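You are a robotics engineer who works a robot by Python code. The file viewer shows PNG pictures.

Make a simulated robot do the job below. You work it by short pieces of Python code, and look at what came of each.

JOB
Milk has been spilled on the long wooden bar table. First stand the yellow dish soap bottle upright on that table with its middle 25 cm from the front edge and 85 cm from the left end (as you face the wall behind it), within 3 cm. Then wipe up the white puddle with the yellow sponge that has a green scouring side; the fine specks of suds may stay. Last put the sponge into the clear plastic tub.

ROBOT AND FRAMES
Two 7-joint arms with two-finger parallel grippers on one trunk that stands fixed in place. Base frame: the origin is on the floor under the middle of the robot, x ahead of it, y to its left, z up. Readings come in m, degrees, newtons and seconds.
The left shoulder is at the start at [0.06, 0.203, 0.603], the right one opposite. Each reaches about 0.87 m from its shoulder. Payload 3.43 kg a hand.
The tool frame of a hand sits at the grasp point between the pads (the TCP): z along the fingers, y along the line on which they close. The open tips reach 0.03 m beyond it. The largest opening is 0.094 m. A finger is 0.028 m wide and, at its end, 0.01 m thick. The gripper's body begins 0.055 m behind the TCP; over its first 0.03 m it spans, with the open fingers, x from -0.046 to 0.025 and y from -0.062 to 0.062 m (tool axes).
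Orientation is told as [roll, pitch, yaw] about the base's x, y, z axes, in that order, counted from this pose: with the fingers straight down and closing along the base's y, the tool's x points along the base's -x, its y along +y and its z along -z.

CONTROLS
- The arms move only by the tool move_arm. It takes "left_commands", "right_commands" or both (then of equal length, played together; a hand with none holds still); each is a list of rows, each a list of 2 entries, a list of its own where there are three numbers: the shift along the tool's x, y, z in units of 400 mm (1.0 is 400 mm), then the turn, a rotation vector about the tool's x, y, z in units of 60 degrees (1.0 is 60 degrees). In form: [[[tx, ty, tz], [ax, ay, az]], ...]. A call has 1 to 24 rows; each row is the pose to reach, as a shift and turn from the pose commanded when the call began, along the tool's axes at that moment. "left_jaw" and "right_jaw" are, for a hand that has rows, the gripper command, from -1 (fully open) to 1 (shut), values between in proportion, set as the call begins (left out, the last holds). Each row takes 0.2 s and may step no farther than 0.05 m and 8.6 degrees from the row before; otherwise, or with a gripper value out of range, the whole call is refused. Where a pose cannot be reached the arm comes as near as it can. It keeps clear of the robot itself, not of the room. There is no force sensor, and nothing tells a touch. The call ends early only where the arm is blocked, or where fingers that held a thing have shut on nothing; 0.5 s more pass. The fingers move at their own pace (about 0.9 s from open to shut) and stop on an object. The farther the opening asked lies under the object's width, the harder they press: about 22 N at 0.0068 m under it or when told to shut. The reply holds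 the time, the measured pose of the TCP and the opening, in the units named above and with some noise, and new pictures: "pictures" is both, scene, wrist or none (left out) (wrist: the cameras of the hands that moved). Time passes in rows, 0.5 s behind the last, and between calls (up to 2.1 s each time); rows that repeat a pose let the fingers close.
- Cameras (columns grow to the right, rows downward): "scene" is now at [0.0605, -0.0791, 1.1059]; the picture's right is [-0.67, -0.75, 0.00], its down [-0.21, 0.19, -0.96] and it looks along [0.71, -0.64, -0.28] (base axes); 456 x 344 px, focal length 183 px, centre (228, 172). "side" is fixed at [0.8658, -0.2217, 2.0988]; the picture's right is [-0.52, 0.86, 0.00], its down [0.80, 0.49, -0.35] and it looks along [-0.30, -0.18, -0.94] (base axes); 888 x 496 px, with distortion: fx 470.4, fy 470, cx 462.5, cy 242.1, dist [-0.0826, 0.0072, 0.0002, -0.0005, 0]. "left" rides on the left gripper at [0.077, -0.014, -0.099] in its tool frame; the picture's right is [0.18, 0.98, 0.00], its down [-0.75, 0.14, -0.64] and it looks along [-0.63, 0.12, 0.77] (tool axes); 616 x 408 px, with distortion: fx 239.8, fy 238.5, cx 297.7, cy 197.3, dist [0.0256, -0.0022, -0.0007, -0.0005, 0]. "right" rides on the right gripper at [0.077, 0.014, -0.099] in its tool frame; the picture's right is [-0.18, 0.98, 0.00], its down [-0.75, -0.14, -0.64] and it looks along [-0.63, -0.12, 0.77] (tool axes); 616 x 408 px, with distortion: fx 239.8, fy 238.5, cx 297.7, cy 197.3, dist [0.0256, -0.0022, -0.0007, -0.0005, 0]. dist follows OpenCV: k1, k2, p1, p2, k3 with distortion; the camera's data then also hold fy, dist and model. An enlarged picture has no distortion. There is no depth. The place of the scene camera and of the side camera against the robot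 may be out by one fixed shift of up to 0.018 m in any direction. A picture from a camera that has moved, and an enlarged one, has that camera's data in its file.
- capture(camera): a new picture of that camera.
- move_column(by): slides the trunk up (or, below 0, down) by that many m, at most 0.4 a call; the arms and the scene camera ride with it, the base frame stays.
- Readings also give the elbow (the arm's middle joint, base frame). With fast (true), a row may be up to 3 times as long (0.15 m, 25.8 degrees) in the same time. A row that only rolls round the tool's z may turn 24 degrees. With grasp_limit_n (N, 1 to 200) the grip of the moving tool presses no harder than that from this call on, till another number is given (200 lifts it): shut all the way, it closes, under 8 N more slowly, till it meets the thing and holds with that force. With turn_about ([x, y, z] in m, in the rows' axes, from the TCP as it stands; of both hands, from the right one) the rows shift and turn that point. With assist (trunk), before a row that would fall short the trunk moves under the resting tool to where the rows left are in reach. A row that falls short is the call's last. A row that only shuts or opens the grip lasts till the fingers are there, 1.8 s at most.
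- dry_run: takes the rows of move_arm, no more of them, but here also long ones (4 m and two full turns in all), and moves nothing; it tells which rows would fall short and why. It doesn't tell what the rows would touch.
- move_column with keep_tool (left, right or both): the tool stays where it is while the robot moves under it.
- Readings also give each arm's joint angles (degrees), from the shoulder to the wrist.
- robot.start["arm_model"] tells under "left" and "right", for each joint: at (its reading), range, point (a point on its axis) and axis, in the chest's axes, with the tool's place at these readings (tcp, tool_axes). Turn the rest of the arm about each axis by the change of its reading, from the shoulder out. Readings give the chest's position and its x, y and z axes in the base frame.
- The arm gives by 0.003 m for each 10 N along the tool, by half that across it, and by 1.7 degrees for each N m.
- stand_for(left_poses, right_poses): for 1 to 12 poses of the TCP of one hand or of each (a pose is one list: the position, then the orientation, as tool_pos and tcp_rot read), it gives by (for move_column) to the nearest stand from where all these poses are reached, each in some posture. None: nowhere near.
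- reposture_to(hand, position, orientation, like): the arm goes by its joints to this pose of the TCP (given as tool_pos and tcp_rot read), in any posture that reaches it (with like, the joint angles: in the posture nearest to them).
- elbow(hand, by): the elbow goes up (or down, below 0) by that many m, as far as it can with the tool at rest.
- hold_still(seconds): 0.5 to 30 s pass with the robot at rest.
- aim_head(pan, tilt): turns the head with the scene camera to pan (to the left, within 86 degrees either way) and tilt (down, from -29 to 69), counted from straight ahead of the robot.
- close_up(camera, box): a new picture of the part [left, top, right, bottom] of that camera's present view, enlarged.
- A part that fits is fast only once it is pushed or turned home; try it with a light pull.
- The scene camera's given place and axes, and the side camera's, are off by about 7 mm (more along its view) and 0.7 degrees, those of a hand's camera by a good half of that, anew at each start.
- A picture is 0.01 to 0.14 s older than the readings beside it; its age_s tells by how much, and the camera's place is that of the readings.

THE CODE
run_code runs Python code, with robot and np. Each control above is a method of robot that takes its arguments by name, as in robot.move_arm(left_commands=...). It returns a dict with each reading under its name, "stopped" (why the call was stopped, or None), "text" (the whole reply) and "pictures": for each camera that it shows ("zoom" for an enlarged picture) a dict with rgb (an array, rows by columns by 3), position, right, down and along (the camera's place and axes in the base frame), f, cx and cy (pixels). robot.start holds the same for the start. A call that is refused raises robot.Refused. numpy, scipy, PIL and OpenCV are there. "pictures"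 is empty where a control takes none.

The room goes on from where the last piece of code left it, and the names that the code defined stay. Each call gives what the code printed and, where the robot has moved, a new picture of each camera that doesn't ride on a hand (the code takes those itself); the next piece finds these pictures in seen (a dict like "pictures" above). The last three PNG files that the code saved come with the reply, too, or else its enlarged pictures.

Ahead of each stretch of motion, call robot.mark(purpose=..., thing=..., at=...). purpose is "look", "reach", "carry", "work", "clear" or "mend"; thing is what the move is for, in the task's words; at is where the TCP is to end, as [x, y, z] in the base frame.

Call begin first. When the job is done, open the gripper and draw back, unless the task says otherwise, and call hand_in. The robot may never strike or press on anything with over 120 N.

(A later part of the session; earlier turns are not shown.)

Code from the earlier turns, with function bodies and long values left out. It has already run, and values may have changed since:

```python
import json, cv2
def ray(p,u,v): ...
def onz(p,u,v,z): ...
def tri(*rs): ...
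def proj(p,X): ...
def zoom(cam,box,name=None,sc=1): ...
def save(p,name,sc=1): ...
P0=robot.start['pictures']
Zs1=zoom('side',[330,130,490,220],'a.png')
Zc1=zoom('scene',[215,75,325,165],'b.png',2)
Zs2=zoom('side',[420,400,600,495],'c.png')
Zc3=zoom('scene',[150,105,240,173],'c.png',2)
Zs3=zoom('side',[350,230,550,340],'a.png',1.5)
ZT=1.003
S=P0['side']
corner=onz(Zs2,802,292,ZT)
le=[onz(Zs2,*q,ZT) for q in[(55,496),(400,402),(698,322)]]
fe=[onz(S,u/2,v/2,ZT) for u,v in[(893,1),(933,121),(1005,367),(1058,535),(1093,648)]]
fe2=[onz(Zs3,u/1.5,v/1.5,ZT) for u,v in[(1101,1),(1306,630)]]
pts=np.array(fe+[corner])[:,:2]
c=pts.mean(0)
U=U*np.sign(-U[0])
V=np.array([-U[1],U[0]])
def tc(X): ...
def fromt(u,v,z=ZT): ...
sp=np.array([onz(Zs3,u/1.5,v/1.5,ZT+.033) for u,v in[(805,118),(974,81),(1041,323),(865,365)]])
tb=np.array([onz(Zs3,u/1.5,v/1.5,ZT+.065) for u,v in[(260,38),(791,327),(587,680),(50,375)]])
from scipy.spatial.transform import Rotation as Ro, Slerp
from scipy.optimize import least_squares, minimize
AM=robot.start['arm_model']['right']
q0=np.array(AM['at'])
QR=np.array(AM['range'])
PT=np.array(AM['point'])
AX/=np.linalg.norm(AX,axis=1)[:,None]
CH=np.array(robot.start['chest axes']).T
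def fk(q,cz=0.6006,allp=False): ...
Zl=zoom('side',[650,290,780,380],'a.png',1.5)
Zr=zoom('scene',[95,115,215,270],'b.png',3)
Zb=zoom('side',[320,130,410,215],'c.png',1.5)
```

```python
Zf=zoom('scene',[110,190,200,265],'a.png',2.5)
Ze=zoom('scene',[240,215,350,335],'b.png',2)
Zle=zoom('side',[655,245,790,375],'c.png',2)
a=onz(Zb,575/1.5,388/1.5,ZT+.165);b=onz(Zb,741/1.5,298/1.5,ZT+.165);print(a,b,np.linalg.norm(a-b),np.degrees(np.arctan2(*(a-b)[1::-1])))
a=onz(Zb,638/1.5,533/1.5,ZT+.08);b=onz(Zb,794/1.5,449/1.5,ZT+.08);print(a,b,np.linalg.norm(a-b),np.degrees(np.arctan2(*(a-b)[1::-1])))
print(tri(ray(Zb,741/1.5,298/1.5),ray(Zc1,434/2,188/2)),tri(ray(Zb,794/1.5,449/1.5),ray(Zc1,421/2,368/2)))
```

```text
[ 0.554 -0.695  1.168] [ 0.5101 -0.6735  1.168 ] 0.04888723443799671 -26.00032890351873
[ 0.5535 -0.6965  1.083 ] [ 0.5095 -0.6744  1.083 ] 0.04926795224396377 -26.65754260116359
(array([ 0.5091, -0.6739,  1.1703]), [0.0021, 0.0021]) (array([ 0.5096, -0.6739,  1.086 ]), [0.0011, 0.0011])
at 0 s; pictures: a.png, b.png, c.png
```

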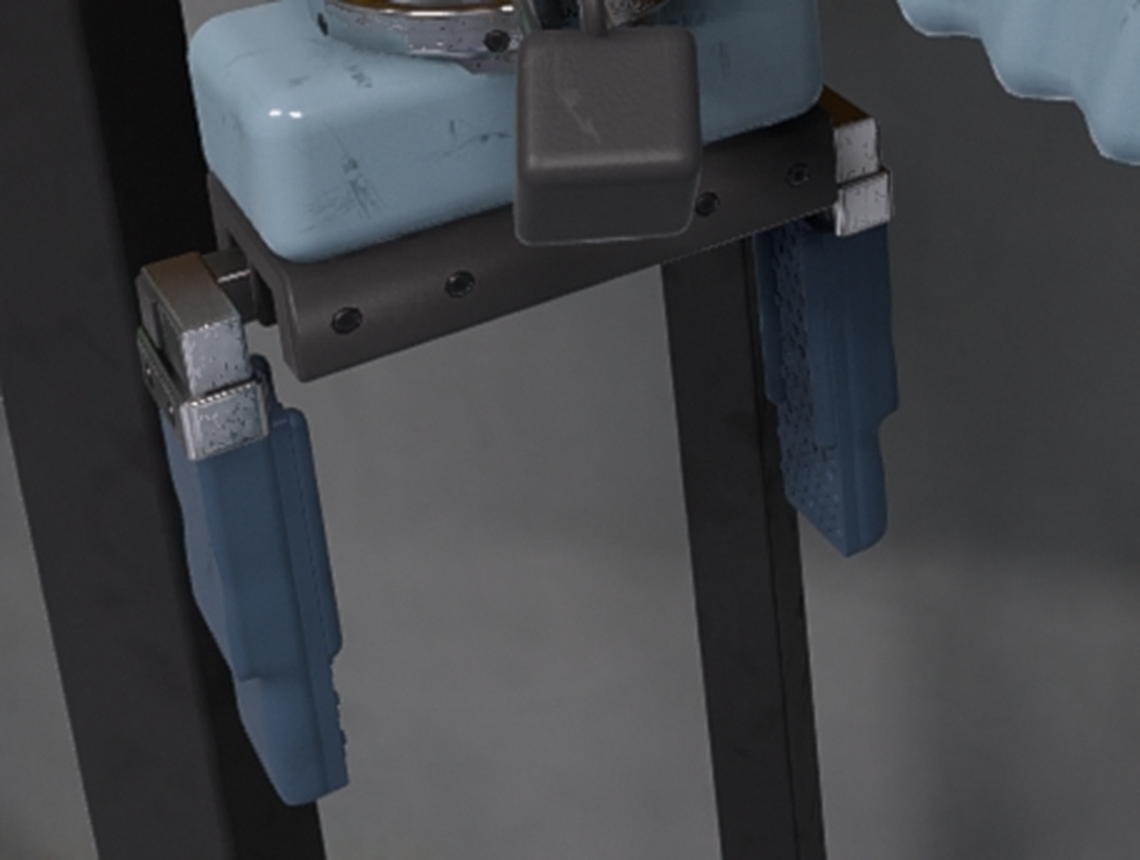

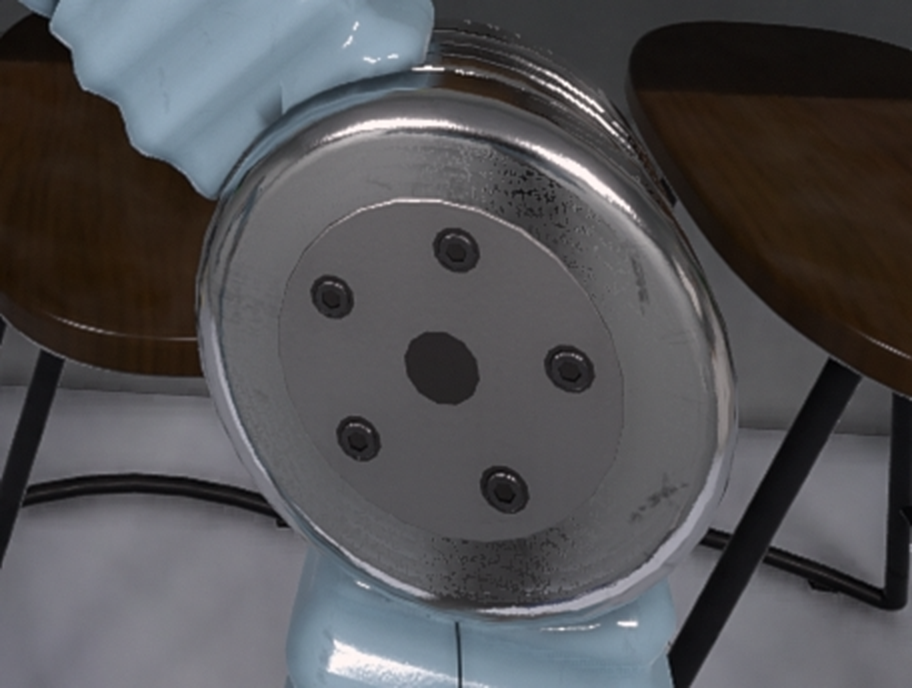

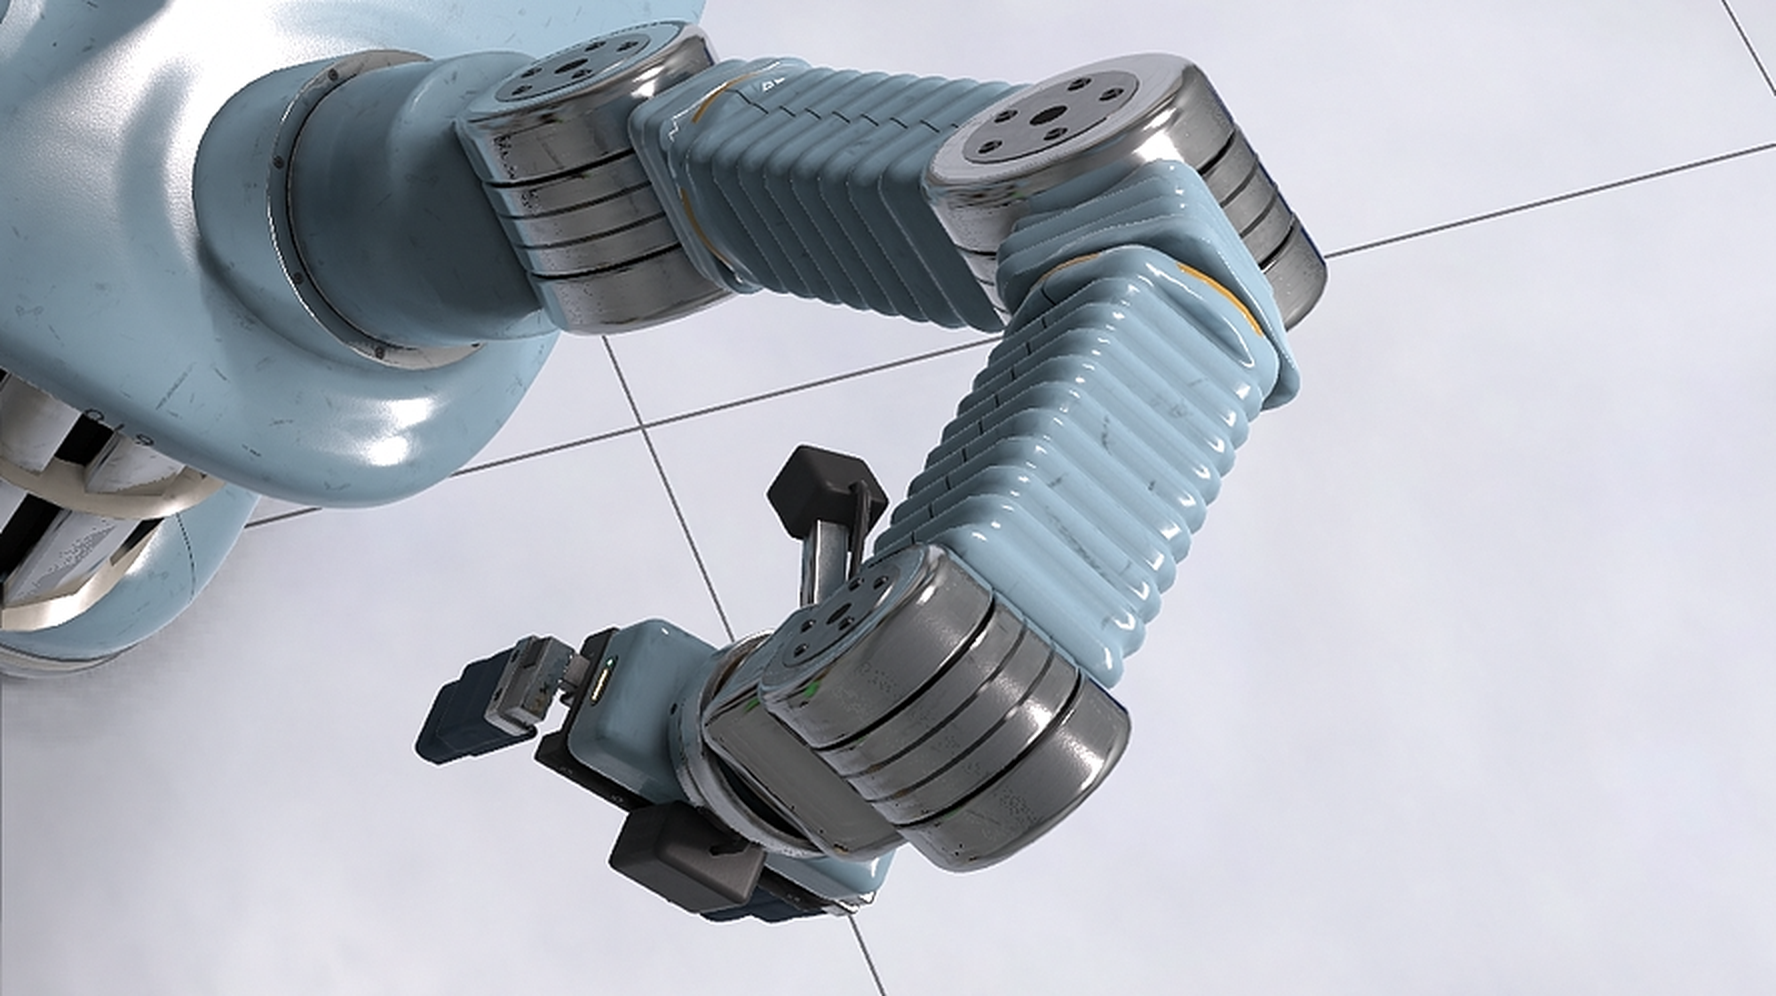

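```python
RB=np.diag([-1.,1,-1])
def rot2R(r): return Ro.from_euler('xyz',r,degrees=True).as_matrix()@RB
def R2rot(R): return Ro.from_matrix(R@RB).as_euler('xyz',degrees=True)
def jaxes(rd,h):
    M=robot.start['arm_model'][h];q=rd[h+'_joint angles'];R=np.eye(3);t=np.zeros(3);ps=[];ax=[]
    for i in range(7):
        a=np.array(M['axis'][i]);a/=np.linalg.norm(a);pt=np.array(M['point'][i])
        ps.append(R@pt+t);ax.append(R@a)
        Ri=Ro.from_rotvec(a*np.radians(q[i]-M['at'][i])).as_matrix();t=t+R@(pt-Ri@pt);R=R@Ri
    return np.array(ax)
def toolpt(rd,h,v): return np.array(rd[h+'_tool_pos'])+rot2R(rd[h+'_tcp_rot'])@np.array(v)
st=robot.start
PR={'c':(np.zeros(3),.009),'scene_t':(np.zeros(3),.004),'scene_r':(np.zeros(3),.007),'side_t':(np.zeros(3),.0045),'side_r':(np.zeros(3),.007),
 'right_t':(np.zeros(3),.0025),'right_r':(np.zeros(3),.004),'left_t':(np.zeros(3),.0025),'left_r':(np.zeros(3),.004),
 'd':(np.array([.045,.05,.05]),.01),'scr':(np.array([.02,-.062,.02,.04]),.01),'tw':(np.array([.012]),.003)}
def fix(p,cam,x):
    q=dict(p);B=np.array([p['right'],p['down'],p['along']]).T
    B2=B@Ro.from_rotvec(x[cam+'_r']).as_matrix()
    q['position']=np.array(p['position'])+B@x[cam+'_t']+(x['c'] if cam in('scene','side') else 0)
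    q['right'],q['down'],q['along']=B2.T
    return q
OBS=[]
def ob(p,cam,u,v,sc,fn,sig=.001,name=''): OBS.append((p,cam,u/sc,v/sc,fn,sig,name))
def screw(rd,h,k): return lambda x: toolpt(rd,h,[x['scr'][0],[-x['scr'][3],-x['scr'][2],x['scr'][2],x['scr'][3]][k],x['scr'][1]])
def tip(rd,h,sx,sy,out=0): return lambda x: toolpt(rd,h,[sx*x['tw'][0],sy*(rd[h+'_opening']/2+out),.03])
def disc(rd,h,j,campos):
    a=jaxes(rd,h)[j];c=toolpt(rd,h,[0,0,-.205]) if j==5 else np.array(rd[h+'_elbow']) if j==3 else np.array([.06,.203 if h=='left' else -.203,rd['chest position'][2]+.002])
    a=a*np.sign(a@(campos-c));return lambda x:c+a*x['d'][{5:0,3:1,1:2}[j]]
for k,(u,v) in enumerate([(797,174),(707,203),(459,283),(346,320)]): ob(Zf,'scene',u,v,2.5,screw(st,'right',k),.0008,'scr')
for k,(u,v) in enumerate([(179,486),(281,475),(556,449),(688,438)]): ob(P0['right'],'right',u,v,1.5,screw(st,'right',k),.0004,'scr')
for k,(u,v) in enumerate([(256,379),(369,391),(608,415),(698,426)]): ob(P0['left'],'left',u,v,1.5,screw(st,'left',k),.0004,'scr')
for (u,v,sx,sy) in[(848,556,1,-1),(787,497,-1,-1),(347,785,1,1)]: ob(Zf,'scene',u,v,2.5,tip(st,'right',sx,sy),.0012,'tip')
for (u,v,sx,sy) in[(572,201,1,1),(570,262,-1,1),(318,248,1,-1),(343,293,-1,-1)]: ob(P0['right'],'right',u,v,1.5,tip(st,'right',sx,sy),.0012,'tip')
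ob(Zr,'scene',486,174,3,disc(st,'right',5,Zr['position']),.001,'wr');ob(Ze,'scene',441,368,2,disc(st,'right',3,Zr['position']),.001,'el')
for j,(u,v) in zip((5,3,1),[(840,613),(1050,115),(572,68)]): ob(Zle,'side',u,v,2,disc(st,'left',j,S['position']),.0012,'disc')
ob(Zle,'side',425,755,2,tip(st,'left',0,-1,.008),.002,'ltip')
def tie(name,obs,sig=.0015,table=False):
    X=tri(*[ray(p,u/sc,v/sc) for p,c,u,v,sc in obs])[0]
    if table:
        PR[name]=(X[:2],1.);fn=lambda x:np.r_[x[name],x['zt']]
    else:
        PR[name]=(X,1.);fn=lambda x:x[name]
    for p,c,u,v,sc in obs: ob(p,c,u,v,sc,fn,sig,name)
PR['zt']=(np.array([1.003]),1.)
tie('lab1',[(Zb,'side',741,298,1.5),(Zc1,'scene',434,188,2)],.0008)
tie('lab2',[(Zb,'side',794,449,1.5),(Zc1,'scene',421,368,2)],.0008)
tie('cap',[(Zb,'side',562,150,1.5),(Zc1,'scene',468,65,2)],.001)
tie('tubc',[(Zs3,'side',789,327,1.5),(Zc3,'scene',298,250,2)])
tie('sp1',[(Zs1,'side',303,478,1),(Zc1,'scene',297,527,2)],.002,True)
tie('sp2',[(Zs3,'side',637,65,1.5),(Zc3,'scene',827,470,2)],.0015,True)
def BA(verbose=True):
    ks=list(PR);sz=[len(PR[k][0]) for k in ks];ix=np.cumsum([0]+sz)
    un=lambda v:{k:v[ix[i]:ix[i+1]] for i,k in enumerate(ks)}
    m=np.concatenate([PR[k][0] for k in ks]);sg=np.concatenate([np.full(n,PR[k][1]) for k,n in zip(ks,sz)])
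    def res(v):
        x=un(v);r=[]
        for p,c,u,w,fn,s_,n in OBS:
            o,d=ray(fix(p,c,x),u,w);r.append(np.cross(fn(x)-o,d)/s_)
        return np.r_[np.concatenate(r),(v-m)/sg]
    so=least_squares(res,m,x_scale=.01);x=un(so.x);sd=un(np.sqrt(np.diag(np.linalg.inv(so.jac.T@so.jac))))
    if verbose:
        for k in ks: print(k,x[k],sd[k])
        print([(o[6],o[1][:2],round(float(np.linalg.norm(so.fun[3*i:3*i+3])*o[5]*1000),1)) for i,o in enumerate(OBS)])
    return x
X=BA()
```

```text
c [-0.0003 -0.0053 -0.0003] [0.0034 0.0035 0.0035]
scene_t [0.0033 0.0009 0.0024] [0.0034 0.0034 0.0031]
scene_r [-0.0022  0.0019 -0.0092] [0.004  0.0046 0.0037]
side_t [ 0.0026  0.0017 -0.0027] [0.0037 0.0037 0.0039]
side_r [ 0.0072 -0.0004 -0.0042] [0.0035 0.0026 0.0027]
right_t [ 0.0018 -0.0051  0.0068] [0.0005 0.0006 0.001 ]
right_r [ 0.0013 -0.0015 -0.0001] [0.0037 0.0035 0.0033]
left_t [-0.0035  0.0018  0.0005] [0.0005 0.0006 0.0011]
left_r [-0.0004 -0.0003  0.001 ] [0.004  0.0039 0.0034]
d [0.0399 0.054  0.0651] [0.0012 0.0018 0.0025]
scr [ 0.0232 -0.0638  0.0218  0.0398] [0.0012 0.0008 0.0004 0.0006]
tw [0.0128] [0.0006]
zt [0.995] [0.0021]
lab1 [ 0.5052 -0.6809  1.1693] [0.0026 0.0034 0.0022]
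lab2 [ 0.505  -0.681   1.0852] [0.0026 0.0034 0.0022]
cap [ 0.5161 -0.7149  1.2285] [0.0028 0.0036 0.0025]
tubc [ 0.5983 -0.3685  1.066 ] [0.0026 0.002  0.0019]
sp1 [ 0.554 -0.651] [0.003  0.0035]
sp2 [ 0.5106 -0.4937] [0.0025 0.0026]
[('scr', 'sc', 0.5), ('scr', 'sc', 0.2), ('scr', 'sc', 0.4), ('scr', 'sc', 0.4), ('scr', 'ri', 0.2), ('scr', 'ri', 0.1), ('scr', 'ri', 0.1), ('scr', 'ri', 0.1), ('scr', 'le', 0.1), ('scr', 'le', 0.2), ('scr', 'le', 0.2), ('scr', 'le', 0.0), ('tip', 'sc', 1.1), ('tip', 'sc', 0.6), ('tip', 'sc', 2.0), ('tip', 'ri', 1.6), ('tip', 'ri', 1.7), ('tip', 'ri', 1.4), ('tip', 'ri', 0.6), ('wr', 'sc', 2.3), ('el', 'sc', 1.4), ('disc', 'si', 3.2), ('disc', 'si', 0.9), ('disc', 'si', 1.1), ('ltip', 'si', 8.5), ('lab1', 'si', 0.6), ('lab1', 'sc', 0.6), ('lab2', 'si', 1.3), ('lab2', 'sc', 1.3), ('cap', 'si', 0.4), ('cap', 'sc', 0.4), ('tubc', 'si', 2.4), ('tubc', 'sc', 2.4), ('sp1', 'si', 3.5), ('sp1', 'sc', 7.4), ('sp2', 'si', 12.5), ('sp2', 'sc', 11.6)]
at 0 s; pictures: none, as the robot has not moved
```

```python
def drop(n):
    global OBS
    OBS[:]=[o for o in OBS if o[6]!=n];PR.pop(n,None)
drop('sp2');drop('ltip')
tie('sp3',[(Zs1,'side',415,275,1),(Zc1,'scene',496,551,2)],.002,True)
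tie('sp4',[(Zs3,'side',637,65,1.5),(Zc3,'scene',827,470,2)],.1,False)
tie('pud',[(Zs1,'side',738,388,1),(Zc1,'scene',320,604,2)],.002,True)
drop('sp4')
X=BA()
def table(x):
    global corner,U,V,ZT
    ZT=float(x['zt'][0])-.0005
    f=lambda p:fix(p,'side',x)
    corner=onz(f(Zs2),802,292,ZT)
    le=np.array([onz(f(Zs2),*q,ZT) for q in[(55,496),(400,402),(698,322)]])
    fe=[onz(f(S),u/2,v/2,ZT) for u,v in[(893,1),(933,121),(1005,367),(1058,535),(1093,648)]]+[onz(f(Zs3),u/1.5,v/1.5,ZT) for u,v in[(1101,1),(1306,630)]]
    pts=np.array(fe+[corner])[:,:2];c=pts.mean(0);U=np.linalg.svd(pts-c)[2][0];U=U*np.sign(-U[0]);V=np.array([-U[1],U[0]])
    print('ZT',ZT,'corner',corner,'V',np.degrees(np.arctan2(V[1],V[0])),tc(pts)[:,1],tc(le)[:,0],'goal',fromt(.85,.25))
    sp=np.array([onz(f(Zs3),u/1.5,v/1.5,ZT+.033) for u,v in[(805,118),(974,81),(1041,323),(865,365)]])
    tb=np.array([onz(f(Zs3),u/1.5,v/1.5,x['tubc'][2]) for u,v in[(260,38),(791,327),(587,680),(50,375)]])
    print('sponge',sp.mean(0),tc(sp.mean(0)),'tub',tb)
    return sp,tb
sp,tb=table(X)
```

```text
c [-0.001  -0.0092  0.0012] [0.0034 0.0036 0.0035]
scene_t [0.0027 0.0004 0.0038] [0.0034 0.0034 0.0032]
scene_r [-0.0079 -0.0055 -0.0112] [0.0041 0.0048 0.0037]
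side_t [ 0.0034 -0.0002 -0.0022] [0.0037 0.0037 0.004 ]
side_r [-0.0024  0.0026 -0.0047] [0.0038 0.0027 0.0028]
right_t [ 0.0015 -0.0051  0.006 ] [0.0005 0.0006 0.001 ]
right_r [ 0.0008 -0.0009  0.0003] [0.0037 0.0035 0.0033]
left_t [-0.0031  0.0016 -0.0003] [0.0005 0.0006 0.0011]
left_r [-0.0004 -0.0002  0.001 ] [0.004  0.0039 0.0034]
d [0.0366 0.0468 0.0546] [0.0013 0.002  0.0029]
scr [ 0.0247 -0.0648  0.0214  0.0392] [0.0012 0.0009 0.0004 0.0006]
tw [0.0129] [0.0006]
zt [1.0001] [0.0023]
lab1 [ 0.5081 -0.6779  1.166 ] [0.0028 0.0034 0.0023]
lab2 [ 0.5082 -0.6776  1.0821] [0.0027 0.0034 0.0023]
cap [ 0.5191 -0.712   1.2248] [0.0029 0.0037 0.0025]
tubc [ 0.6011 -0.3666  1.0638] [0.0027 0.0021 0.002 ]
sp1 [ 0.5574 -0.6452] [0.0032 0.0036]
sp3 [ 0.4424 -0.6596] [0.0029 0.0037]
pud [ 0.411  -0.4966] [0.0027 0.003 ]
[('scr', 'sc', 0.1), ('scr', 'sc', 0.3), ('scr', 'sc', 0.2), ('scr', 'sc', 0.3), ('scr', 'ri', 0.1), ('scr', 'ri', 0.1), ('scr', 'ri', 0.1), ('scr', 'ri', 0.1), ('scr', 'le', 0.1), ('scr', 'le', 0.2), ('scr', 'le', 0.2), ('scr', 'le', 0.0), ('tip', 'sc', 1.4), ('tip', 'sc', 0.7), ('tip', 'sc', 1.3), ('tip', 'ri', 1.7), ('tip', 'ri', 1.7), ('tip', 'ri', 1.5), ('tip', 'ri', 1.0), ('wr', 'sc', 0.9), ('el', 'sc', 1.2), ('disc', 'si', 0.7), ('disc', 'si', 0.7), ('disc', 'si', 0.2), ('lab1', 'si', 0.0), ('lab1', 'sc', 0.0), ('lab2', 'si', 0.2), ('lab2', 'sc', 0.2), ('cap', 'si', 0.4), ('cap', 'sc', 0.4), ('tubc', 'si', 0.5), ('tubc', 'sc', 0.5), ('sp1', 'si', 0.1), ('sp1', 'sc', 0.3), ('sp3', 'si', 0.8), ('sp3', 'sc', 0.7), ('pud', 'si', 0.7), ('pud', 'sc', 0.6)]
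ZT 0.9996351555419829 corner [0.7999 0.0492 0.9996] V -45.1211288423307 [-0.0002 -0.004   0.0009 -0.002  -0.0035  0.0025 -0.003   0.    ] [-0.0009 -0.0006 -0.0007] goal [ 0.374  -0.7277  1.003 ]
sponge [ 0.5338 -0.3514  1.0326] [0.4712 0.0961] tub [[ 0.608  -0.5841  1.0638]
 [ 0.6005 -0.3665  1.0638]
 [ 0.7401 -0.3614  1.0638]
 [ 0.7483 -0.575   1.0638]]
at 0 s; pictures: none, as the robot has not moved
```

```python
import itertools
CB=np.array([[-0.18,0.98,0.0],[-0.75,-0.14,-0.64],[-0.63,-0.12,0.77]]).T;CB/=np.linalg.norm(CB,axis=0)
def box(lo,hi,R=np.eye(3),t=np.zeros(3)): return np.array(list(itertools.product(*zip(lo,hi))))@R.T+t
EDG=[(i,j) for i in range(8) for j in range(i+1,8) if bin(i^j).count('1')==1]
def handboxes(op=.094):
    h=op/2
    return {'cam':box([-.012,-.012,-.03],[.012,.012,-.003],CB,np.array([.077,.014,-.099])),
     'body':box([-.025,-.05,-.103],[.025,.05,-.055]),'blk':box([-.048,-.02,-.115],[-.025,.02,-.075]),
     'f1':box([-.014,h,-.055],[.014,h+.012,.03]),'f2':box([-.014,-h-.012,-.055],[.014,-h,.03]),
     'c1':box([-.017,h+.003,-.072],[.017,h+.017,-.048]),'c2':box([-.017,-h-.017,-.072],[.017,-h-.003,-.048]),
     'neck':box([-.036,-.036,-.24],[.036,.036,-.103])}
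def forearm(q,cz):
    p,R,ps=fk(q,cz,True);a=jaxes({'right_joint angles':q},'right');z=ps[5]-ps[4];L=np.linalg.norm(z);z/=L;y=a[5]-z*(a[5]@z);y/=np.linalg.norm(y)
    b=box([-1,-1,0],[1,1,L]);b[:,:2]*=np.where(b[:,2:]>0,.025,.031)
    return b@np.array([np.cross(y,z),y,z])+ps[4]+[.002,0,0]
def draw(p,boxes,name,sc=2,col=(255,0,0)):
    im=cv2.resize(p['rgb'],None,fx=sc,fy=sc,interpolation=cv2.INTER_CUBIC)
    for b in boxes:
        uv=proj(p,b)*sc
        E=EDG if len(b)==8 else [(i,(i+1)%len(b)) for i in range(len(b))]
        for i,j in E: cv2.line(im,tuple(int(round(a)) for a in uv[i]),tuple(int(round(a)) for a in uv[j]),col,1,cv2.LINE_AA)
    save(im,name)
def world(b,rd,h='right'): return b@rot2R(rd[h+'_tcp_rot']).T+np.array(rd[h+'_tool_pos'])
hb=handboxes()
draw(fix(Zr,'scene',X),[world(b,st) for k,b in hb.items() if k!='neck']+[forearm(q0,.6006)],'a.png',3)
draw(fix(Zle,'side',X),[world(b*[1,-1,1],st,'left') for k,b in hb.items() if k!='neck'],'b.png',2)
def pose(yaw,th,roll=0): return Ro.from_euler('z',yaw,degrees=True).as_matrix()@Ro.from_euler('y',-th,degrees=True).as_matrix()@RB@Ro.from_euler('z',roll,degrees=True).as_matrix()
B0=np.array([.5191,-.712])
for yaw,z in[(-27,1.125),(-27,1.135),(-32,1.135),(-32,1.145),(-36,1.15)]:
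    R=pose(yaw,90);p=np.r_[B0,z]-.012*R[:,2]
    print(yaw,z,np.linalg.norm(p-.205*R[:,2]-[.06,-.203,.694]),robot.stand_for(right_poses=[list(p)+list(R2rot(R))])['text'])
```

```text
solution.py:74: UserWarning: Gimbal lock detected. Setting third angle to zero since it is not possible to uniquely determine all angles.
-27 1.125 0.6518297855452126 by: None
-27 1.135 0.6584846766052479 by: None
-32 1.135 0.6522180545530685 by: None
-32 1.145 0.6590207816791436 by: None
-36 1.15 0.6586633209296441 by: None
at 0 s; pictures: scene, side, a.png, b.png
```

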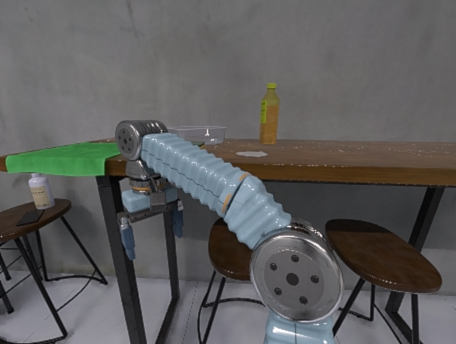

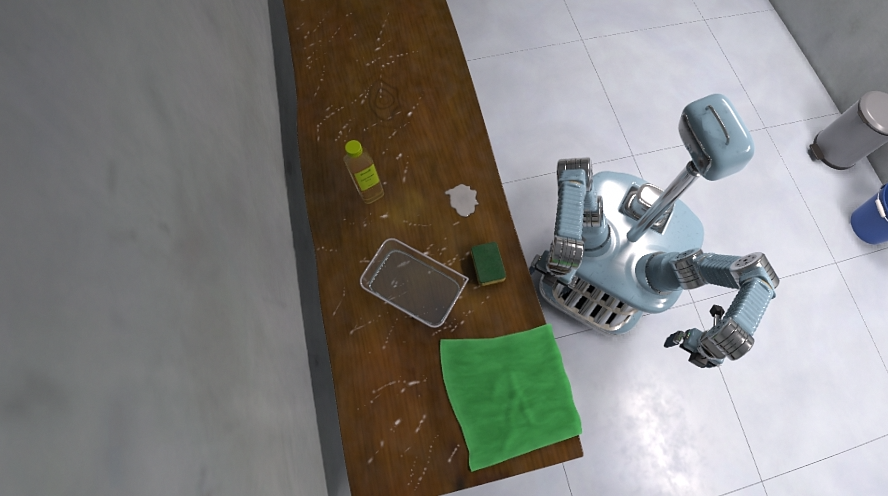

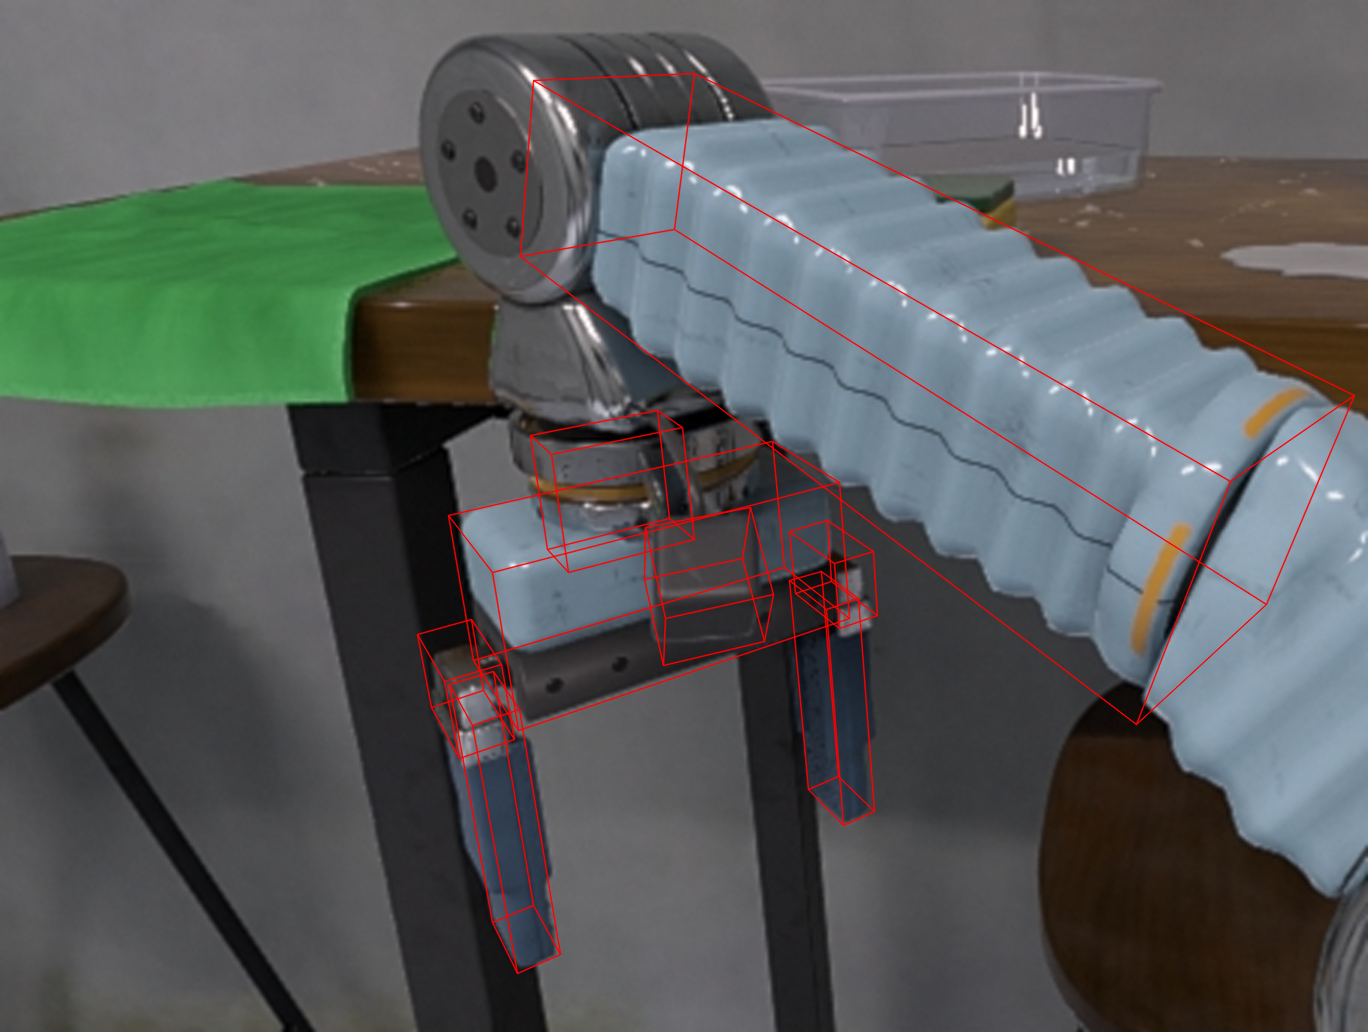

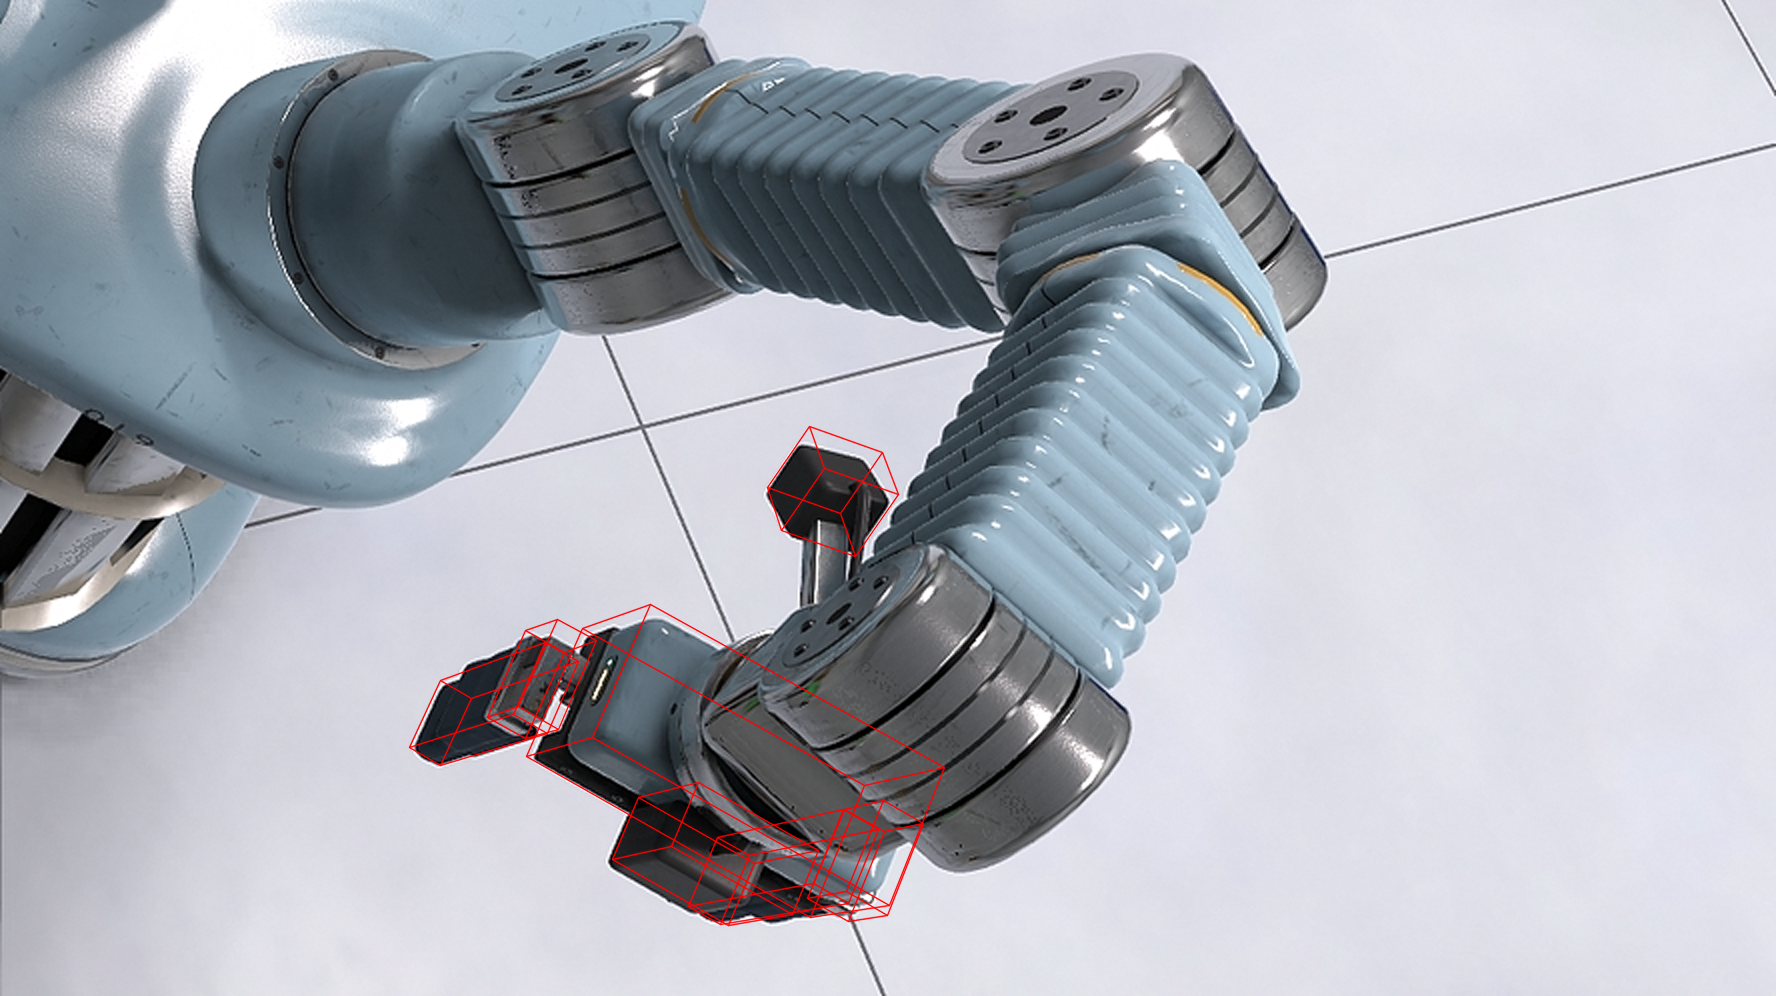

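```python
import warnings;warnings.filterwarnings('ignore')
CMD={'p':np.array(st['right_tool_pos']),'R':rot2R(st['right_tcp_rot'])}
def rows(poses,base=None):
    b=base or CMD
    return [[[float(a) for a in b['R'].T@(p-b['p'])/.4],[float(a) for a in Ro.from_matrix(b['R'].T@R).as_rotvec(degrees=True)/60]] for p,R in poses]
SH=lambda cz:np.array([.06,-.203,cz+.0015])
R=pose(-32,89)
for d in(.6,.63,.64,.65,.655,.66,.663):
    w=np.r_[B0,1.13]-.217*R[:,2]-SH(.6926);w*=d/np.linalg.norm(w)
    p=SH(.6006)+w+.205*R[:,2]
    r=robot.dry_run(right_commands=rows([(p,R)]))
    print(d,r['text'],'|',robot.stand_for(right_poses=[list(p+[0,0,.092])+list(R2rot(R))])['text'])
print(r)
```

```text
0.6 every row is in reach | by: None
0.63 every row is in reach | by: None
0.64 every row is in reach | by: None
0.65 every row is in reach | by: None
0.655 every row is in reach | by: None
0.66 every row is in reach | by: None
0.663 every row is in reach | by: None
{'stopped': None, 'text': 'every row is in reach', 'every row is in reach': '', 'pictures': {}}
at 0 s; pictures: scene, side
```

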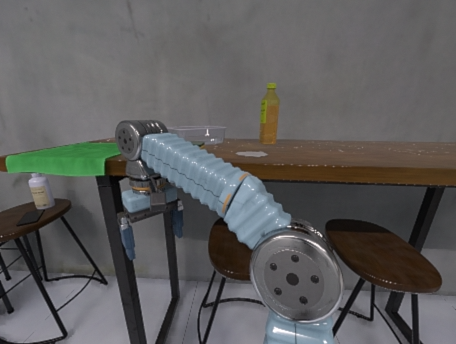

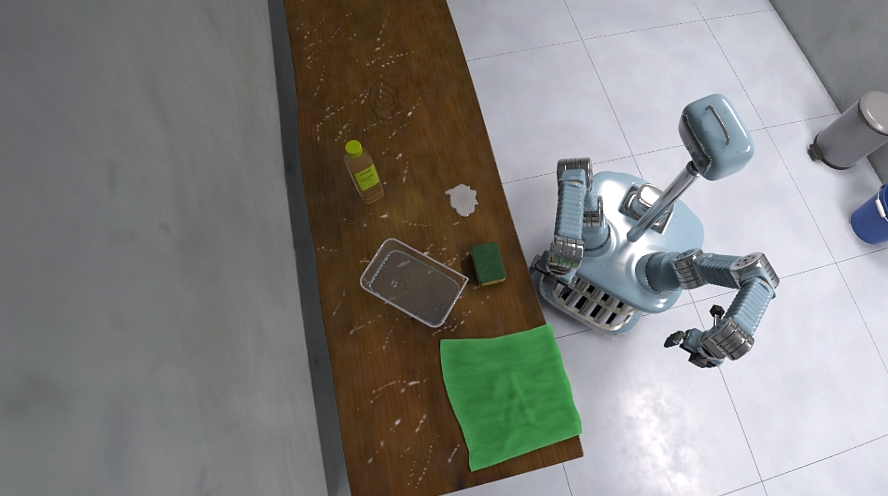

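```python
for d in(.55,.58,.59,.667,.675,.69,.71):
    w=np.r_[B0,1.13]-.217*R[:,2]-SH(.6926);w*=d/np.linalg.norm(w)
    p=SH(.6006)+w+.205*R[:,2]
    r=robot.dry_run(right_commands=rows([(p,R)]))
    print(d,r['text'],'|',robot.stand_for(right_poses=[[float(a) for a in list(p+[0,0,.092])+list(R2rot(R))]])['text'])
OFF=np.array([.0023,0,-.0003])
def swivel(ps):
    n=ps[5]-ps[1];n/=np.linalg.norm(n);e=ps[3]-ps[1];e=e-n*(e@n);up=np.array([0,0,1.])-n*n[2];up/=np.linalg.norm(up)
    return np.degrees(np.arctan2(e@np.cross(n,up),e@up))
print('swivel0',swivel(fk(q0,allp=True)[2]))
def ik(p,R,sw,cz=.6926,qi=None):
    def f(q):
        pp,RR,ps=fk(q,cz,True)
        return np.r_[(pp+OFF-p)*100,Ro.from_matrix(RR.T@R).as_rotvec()*20,(swivel(ps)-sw)*.02]
    lo=QR[:,0].copy();lo[3]=13
    so=least_squares(f,np.clip(q0 if qi is None else qi,lo+.1,QR[:,1]-.1),bounds=(lo,QR[:,1]))
    return so.x,np.linalg.norm(so.fun[:6])/100
def samp(b,n=12): 
    t=np.linspace(0,1,n)[:,None];return np.concatenate([b[i]*(1-t)+b[j]*t for i,j in EDG])
def dtable(P):
    v=tc(P)[:,1];z=P[:,2];a=-v;b=np.maximum(z-ZT,ZT-.06-z)
    return np.where((a>0)|(b>0),np.hypot(np.maximum(a,0),np.maximum(b,0)),np.maximum(a,b)).min()
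def clear(p,R,sw,op=.094,cz=.6926,qi=None):
    q,e=ik(p,R,sw,cz,qi);d={k:dtable(samp(b)@R.T+p) for k,b in handboxes(op).items()}
    k=min(d,key=d.get)
    return q,e,(k,round(d[k],4)),round(dtable(samp(forearm(q,cz),40)),4),round(np.linalg.norm(p-.205*R[:,2]-SH(cz)),4)
for yaw,th,z in[(-27,90,1.125),(-27,90,1.135),(-32,90,1.125),(-32,90,1.135),(-32,90,1.145),(-36,90,1.135),(-36,90,1.145),(-40,90,1.145),(-48,90,1.145)]:
    R=pose(yaw,th);p=np.r_[B0,z]-.012*R[:,2]
    for sw in(0,30,60):
        q,e,h,fa,d=clear(p,R,sw);print(yaw,z,sw,q.round(0),round(e,4),h,fa,d)
```

```text
0.55 every row is in reach | by: 0.0
0.58 every row is in reach | by: None
0.59 every row is in reach | by: None
0.667 every row is in reach | by: None
0.675 right hand would fall short: row 1 (row 1: the arm is stretched; short by 0.023 m and 4.0 degrees; the last pose is in reach with the trunk moved by 0.05 m; with assist the robot looks for a place from which the rows are in reach) | by: None
0.69 right hand would fall short: row 1 (row 1: the arm is stretched; short by 0.059 m and 10.0 degrees; the last pose is in reach with the trunk moved by 0.05 m; with assist the robot looks for a place from which the rows are in reach) | by: None
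0.71 right hand would fall short: row 1 (row 1: the arm is stretched; short by 0.11 m and 18.0 degrees; no clear posture reaches the last pose from here; with assist the robot looks for a place from which the rows are in reach) | by: None
swivel0 31.05782076365913
-27 1.125 0 [ 24.  18. -37.  35.  56.  38. -49.] 0.0 ('cam', np.float64(0.0183)) 0.0185 0.6518
-27 1.125 30 [ 52.  17.  19.  35.  16.  32. -36.] 0.0 ('cam', np.float64(0.0183)) 0.0138 0.6518
-27 1.125 60 [ 71.  23.  66.  35. -27.  33. -19.] 0.0 ('cam', np.float64(0.0183)) -0.001 0.6518
-27 1.135 0 [ 28.  20. -32.  28.  51.  40. -44.] 0.0 ('cam', np.float64(0.0283)) 0.0131 0.6584
-27 1.135 30 [ 48.  19.  16.  28.  14.  36. -34.] 0.0 ('cam', np.float64(0.0283)) 0.0101 0.6584
-27 1.135 60 [ 63.  24.  59.  28. -25.  37. -21.] 0.0 ('cam', np.float64(0.0283)) -0.0023 0.6584
-32 1.125 0 [ 15.  17. -43.  40.  50.  31. -46.] 0.0 ('cam', np.float64(0.0183)) 0.0274 0.6454
-32 1.125 30 [ 51.  14.  20.  40.   4.  26. -26.] 0.0 ('cam', np.float64(0.0183)) 0.0236 0.6454
-32 1.125 60 [ 74.  21.  70.  40. -43.  30.  -4.] 0.0 ('cam', np.float64(0.0183)) 0.0091 0.6454
-32 1.135 0 [ 19.  18. -39.  35.  46.  33. -41.] 0.0 ('cam', np.float64(0.0283)) 0.0258 0.6522
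-32 1.135 30 [ 47.  16.  17.  35.   4.  30. -25.] 0.0 ('cam', np.float64(0.0283)) 0.0228 0.6522
-32 1.135 60 [ 67.  22.  64.  35. -40.  32.  -8.] 0.0 ('cam', np.float64(0.0283)) 0.0089 0.6522
-32 1.145 0 [ 24.  20. -34.  27.  41.  37. -35.] 0.0 ('cam', np.float64(0.0383)) 0.0204 0.659
-32 1.145 30 [ 44.  19.  13.  27.   3.  34. -24.] 0.0 ('cam', np.float64(0.0383)) 0.0182 0.659
-32 1.145 60 [ 59.  23.  57.  27. -36.  36. -12.] 0.0 ('cam', np.float64(0.0383)) 0.0062 0.659
-36 1.135 0 [ 13.  17. -44.  38.  39.  29. -35.] 0.0 ('cam', np.float64(0.0283)) 0.0323 0.6483
-36 1.135 30 [ 46.  15.  17.  38.  -8.  26. -14.] 0.0 ('cam', np.float64(0.0283)) 0.0312 0.6483
-36 1.135 60 [ 68.  21.  67.  38. -52.  31.   4.] 0.0 ('cam', np.float64(0.0283)) 0.0177 0.6483
-36 1.145 0 [ 18.  19. -39.  32.  35.  32. -30.] 0.0 ('cam', np.float64(0.0383)) 0.0298 0.6551
-36 1.145 30 [ 42.  17.  14.  32.  -8.  30. -15.] 0.0 ('cam', np.float64(0.0383)) 0.0286 0.6551
-36 1.145 60 [ 61.  22.  60.  32. -49.  34.  -1.] 0.0 ('cam', np.float64(0.0383)) 0.0158 0.6551
-40 1.145 0 [ 12.  18. -42.  34.  25.  28. -23.] 0.0 ('cam', np.float64(0.0383)) 0.0367 0.6524
-40 1.145 30 [ 40.  16.  13.  34. -20.  28.  -3.] 0.0 ('cam', np.float64(0.0383)) 0.0375 0.6524
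-40 1.145 60 [ 61.  21.  62.  34. -61.  34.  10.] 0.0 ('cam', np.float64(0.0383)) 0.0186 0.6524
-48 1.145 0 [  6.  19. -45.  36.   0.  25.  -0.] 0.0 ('cam', np.float64(0.0383)) 0.0486 0.6502
-48 1.145 30 [ 35.  16.  11.  36. -46.  29.  19.] 0.0 ('cam', np.float64(0.0383)) 0.0345 0.6502
-48 1.145 60 [ 57.  21.  61.  36. -81.  38.  27.] 0.0 ('cam', np.float64(0.0383)) 0.0119 0.6502
at 0 s; pictures: scene, side
```

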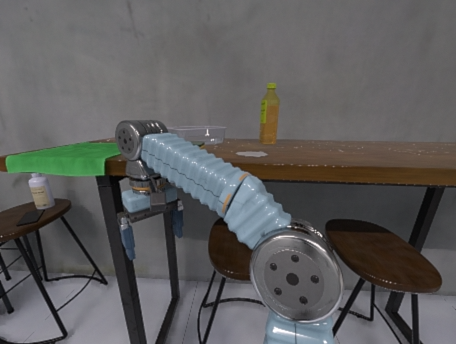

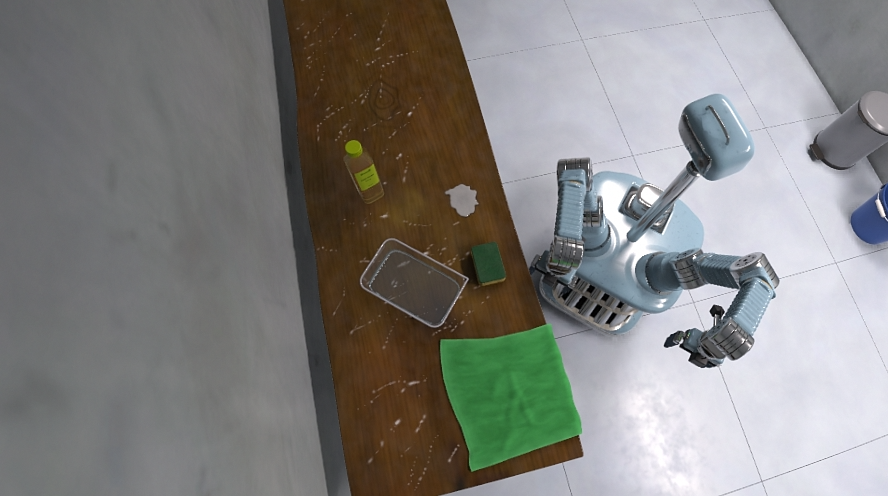

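```python
from scipy.interpolate import CubicSpline, PchipInterpolator
from math import comb
def ease(n,a=.25):
    t=np.linspace(0,1,2001);v=np.minimum(1,np.minimum(t,1-t)/a+.05);s=np.cumsum(v);s=(s-s[0])/(s[-1]-s[0])
    return np.interp(np.arange(1,n+1)/n,t,s)
def bez(C,s):
    C=np.array(C,float);n=len(C)-1;return sum(comb(n,i)*s**i*(1-s)**(n-i)*C[i] for i in range(n+1))
def retime(fn,n,a=.25):
    ss=np.linspace(0,1,301);ps=[fn(s) for s in ss]
    d=[max(np.linalg.norm(b[0]-a_[0])/.05,np.degrees(Ro.from_matrix(a_[1].T@b[1]).magnitude())/8.6) for a_,b in zip(ps,ps[1:])]
    L=np.r_[0,np.cumsum(d)];return [fn(np.interp(e*L[-1],L,ss)) for e in ease(n,a)]
def wp(c):
    R=pose(*c[3:]);return c[:3]+.205*R[:,2],R
def tp(c): return np.array(c[:3]),pose(*c[3:])
def report(path,sw=30,op=.094,prev=None,qi=None,extra=None):
    prev=prev or (CMD['p'],CMD['R'])
    for p,R in path:
        q,e,h,fa,d=clear(p,R,sw,op,qi=qi);qi=q
        print(p,q.round(0),round(e,4),h[0],h[1],'fa',fa,'d',d,'step %.3f %.1f'%(np.linalg.norm(p-prev[0]),np.degrees(Ro.from_matrix(prev[1].T@R).magnitude())),extra(p,R,q) if extra else '');prev=(p,R)
Rg=pose(-33,90);Pg=np.r_[B0,1.132]-.012*Rg[:,2];Ppre=Pg-.08*Rg[:,2]+[0,0,.003]
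W0=np.array([.4244,-.203,.8574+.092+.205]);W1=Ppre-.205*Rg[:,2]
C1=[np.r_[W0,0,0],np.r_[fromt(.47,-.20,1.185),-2,30],np.r_[fromt(.66,-.21,1.24),-15,75],np.r_[W1-.10*Rg[:,2]+[0,0,.02],-30,90],np.r_[W1,-33,90]]
path=retime(lambda s:wp(bez(C1,s)),20,.2)
report(path,prev=(W0-[0,0,.205],RB))
print(robot.dry_run(right_commands=rows([(p-[0,0,.092],R) for p,R in path]))['text'])
```

```text
[ 0.4248 -0.2004  0.9508] [-27.   9.  -3.  69. -19. 108.  18.] 0.0 c2 0.0313 fa 0.1423 d 0.5855 step 0.003 1.3 
[ 0.4257 -0.1955  0.9546] [-30.   8.  -5.  70. -20. 105.  20.] 0.0 c2 0.0364 fa 0.1509 d 0.5818 step 0.006 3.2 
[ 0.4273 -0.1911  0.962 ] [-38.   6. -11.  72. -21. 101.  21.] 0.0 f2 0.0384 fa 0.1635 d 0.5765 step 0.009 5.0 
[ 0.4292 -0.1909  0.9742] [-59.   4. -32.  75. -24.  96.  23.] 0.0 f2 0.0352 fa 0.1783 d 0.5699 step 0.012 6.9 
[ 0.4308 -0.1976  0.99  ] [-119.    3.  -91.   77.  -26.   91.   24.] 0.0 f2 0.0277 fa 0.1919 d 0.5635 step 0.017 7.5 
[ 0.4316 -0.211   1.0078] [-129.   12. -113.   78.  -18.   82.   16.] 0.0005 f2 0.0165 fa 0.2088 d 0.5576 step 0.022 7.5 
[ 0.4312 -0.2308  1.0273] [-129.   19. -122.   80.  -11.   75.   10.] 0.0005 f2 0.0105 fa 0.2163 d 0.5523 step 0.028 7.5 
[ 0.4294 -0.2569  1.0479] [-129.   24. -130.   81.   -6.   68.    5.] 0.0005 f2 0.0172 fa 0.22 d 0.5476 step 0.033 7.5 
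[ 0.426  -0.2893  1.069 ] [-129.   27. -137.   83.   -2.   62.   -0.] 0.0004 f2 0.0399 fa 0.2196 d 0.5439 step 0.039 7.5 
[ 0.4213 -0.327   1.0892] [-129.   29. -144.   83.    2.   55.   -5.] 0.0003 f2 0.0622 fa 0.2148 d 0.5414 step 0.043 7.3 
[ 0.4161 -0.3664  1.1065] [-121.   31. -147.   83.   14.   51.  -15.] 0.0028 f1 0.0816 fa 0.2071 d 0.5406 step 0.043 6.5 
[ 0.4108 -0.407   1.1209] [-107.   32. -147.   80.   28.   50.  -25.] 0.014 cam 0.0896 fa 0.199 d 0.5414 step 0.043 5.9 
[ 0.4062 -0.4486  1.1322] [ -97.   31. -147.   76.   38.   49.  -33.] 0.0221 cam 0.0753 fa 0.187 d 0.5441 step 0.043 5.4 
[ 0.403  -0.4911  1.1404] [ -84.   30. -147.   75.   55.   50.  -44.] 0.0229 cam 0.0603 fa 0.168 d 0.5488 step 0.043 4.9 
[ 0.4022 -0.5342  1.1452] [ -72.   30. -147.   75.   73.   51.  -56.] 0.0133 cam 0.0523 fa 0.1448 d 0.5558 step 0.043 4.4 
[ 0.4053 -0.5774  1.1463] [ -79.   24. -147.   75.   71.   42.  -60.] 0.0017 cam 0.0468 fa 0.1264 d 0.5656 step 0.043 3.9 
[ 0.4138 -0.6162  1.1438] [ -90.   16. -147.   72.   59.   32.  -58.] 0.0006 cam 0.0398 fa 0.1082 d 0.5774 step 0.040 3.0 
[ 0.4256 -0.6425  1.1398] [ -96.   10. -147.   68.   49.   26.  -54.] 0.0003 cam 0.0338 fa 0.0931 d 0.5881 step 0.029 1.7 
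[ 0.4365 -0.6569  1.1365] [-101.    6. -147.   65.   40.   23.  -48.] 0.0002 cam 0.0298 fa 0.0829 d 0.5959 step 0.018 0.8 
[ 0.4419 -0.6619  1.135 ] [-103.    4. -147.   64.   35.   22.  -45.] 0.0002 cam 0.0283 fa 0.0787 d 0.5992 step 0.008 0.2 
every row is in reach
at 0 s; pictures: scene, side
```

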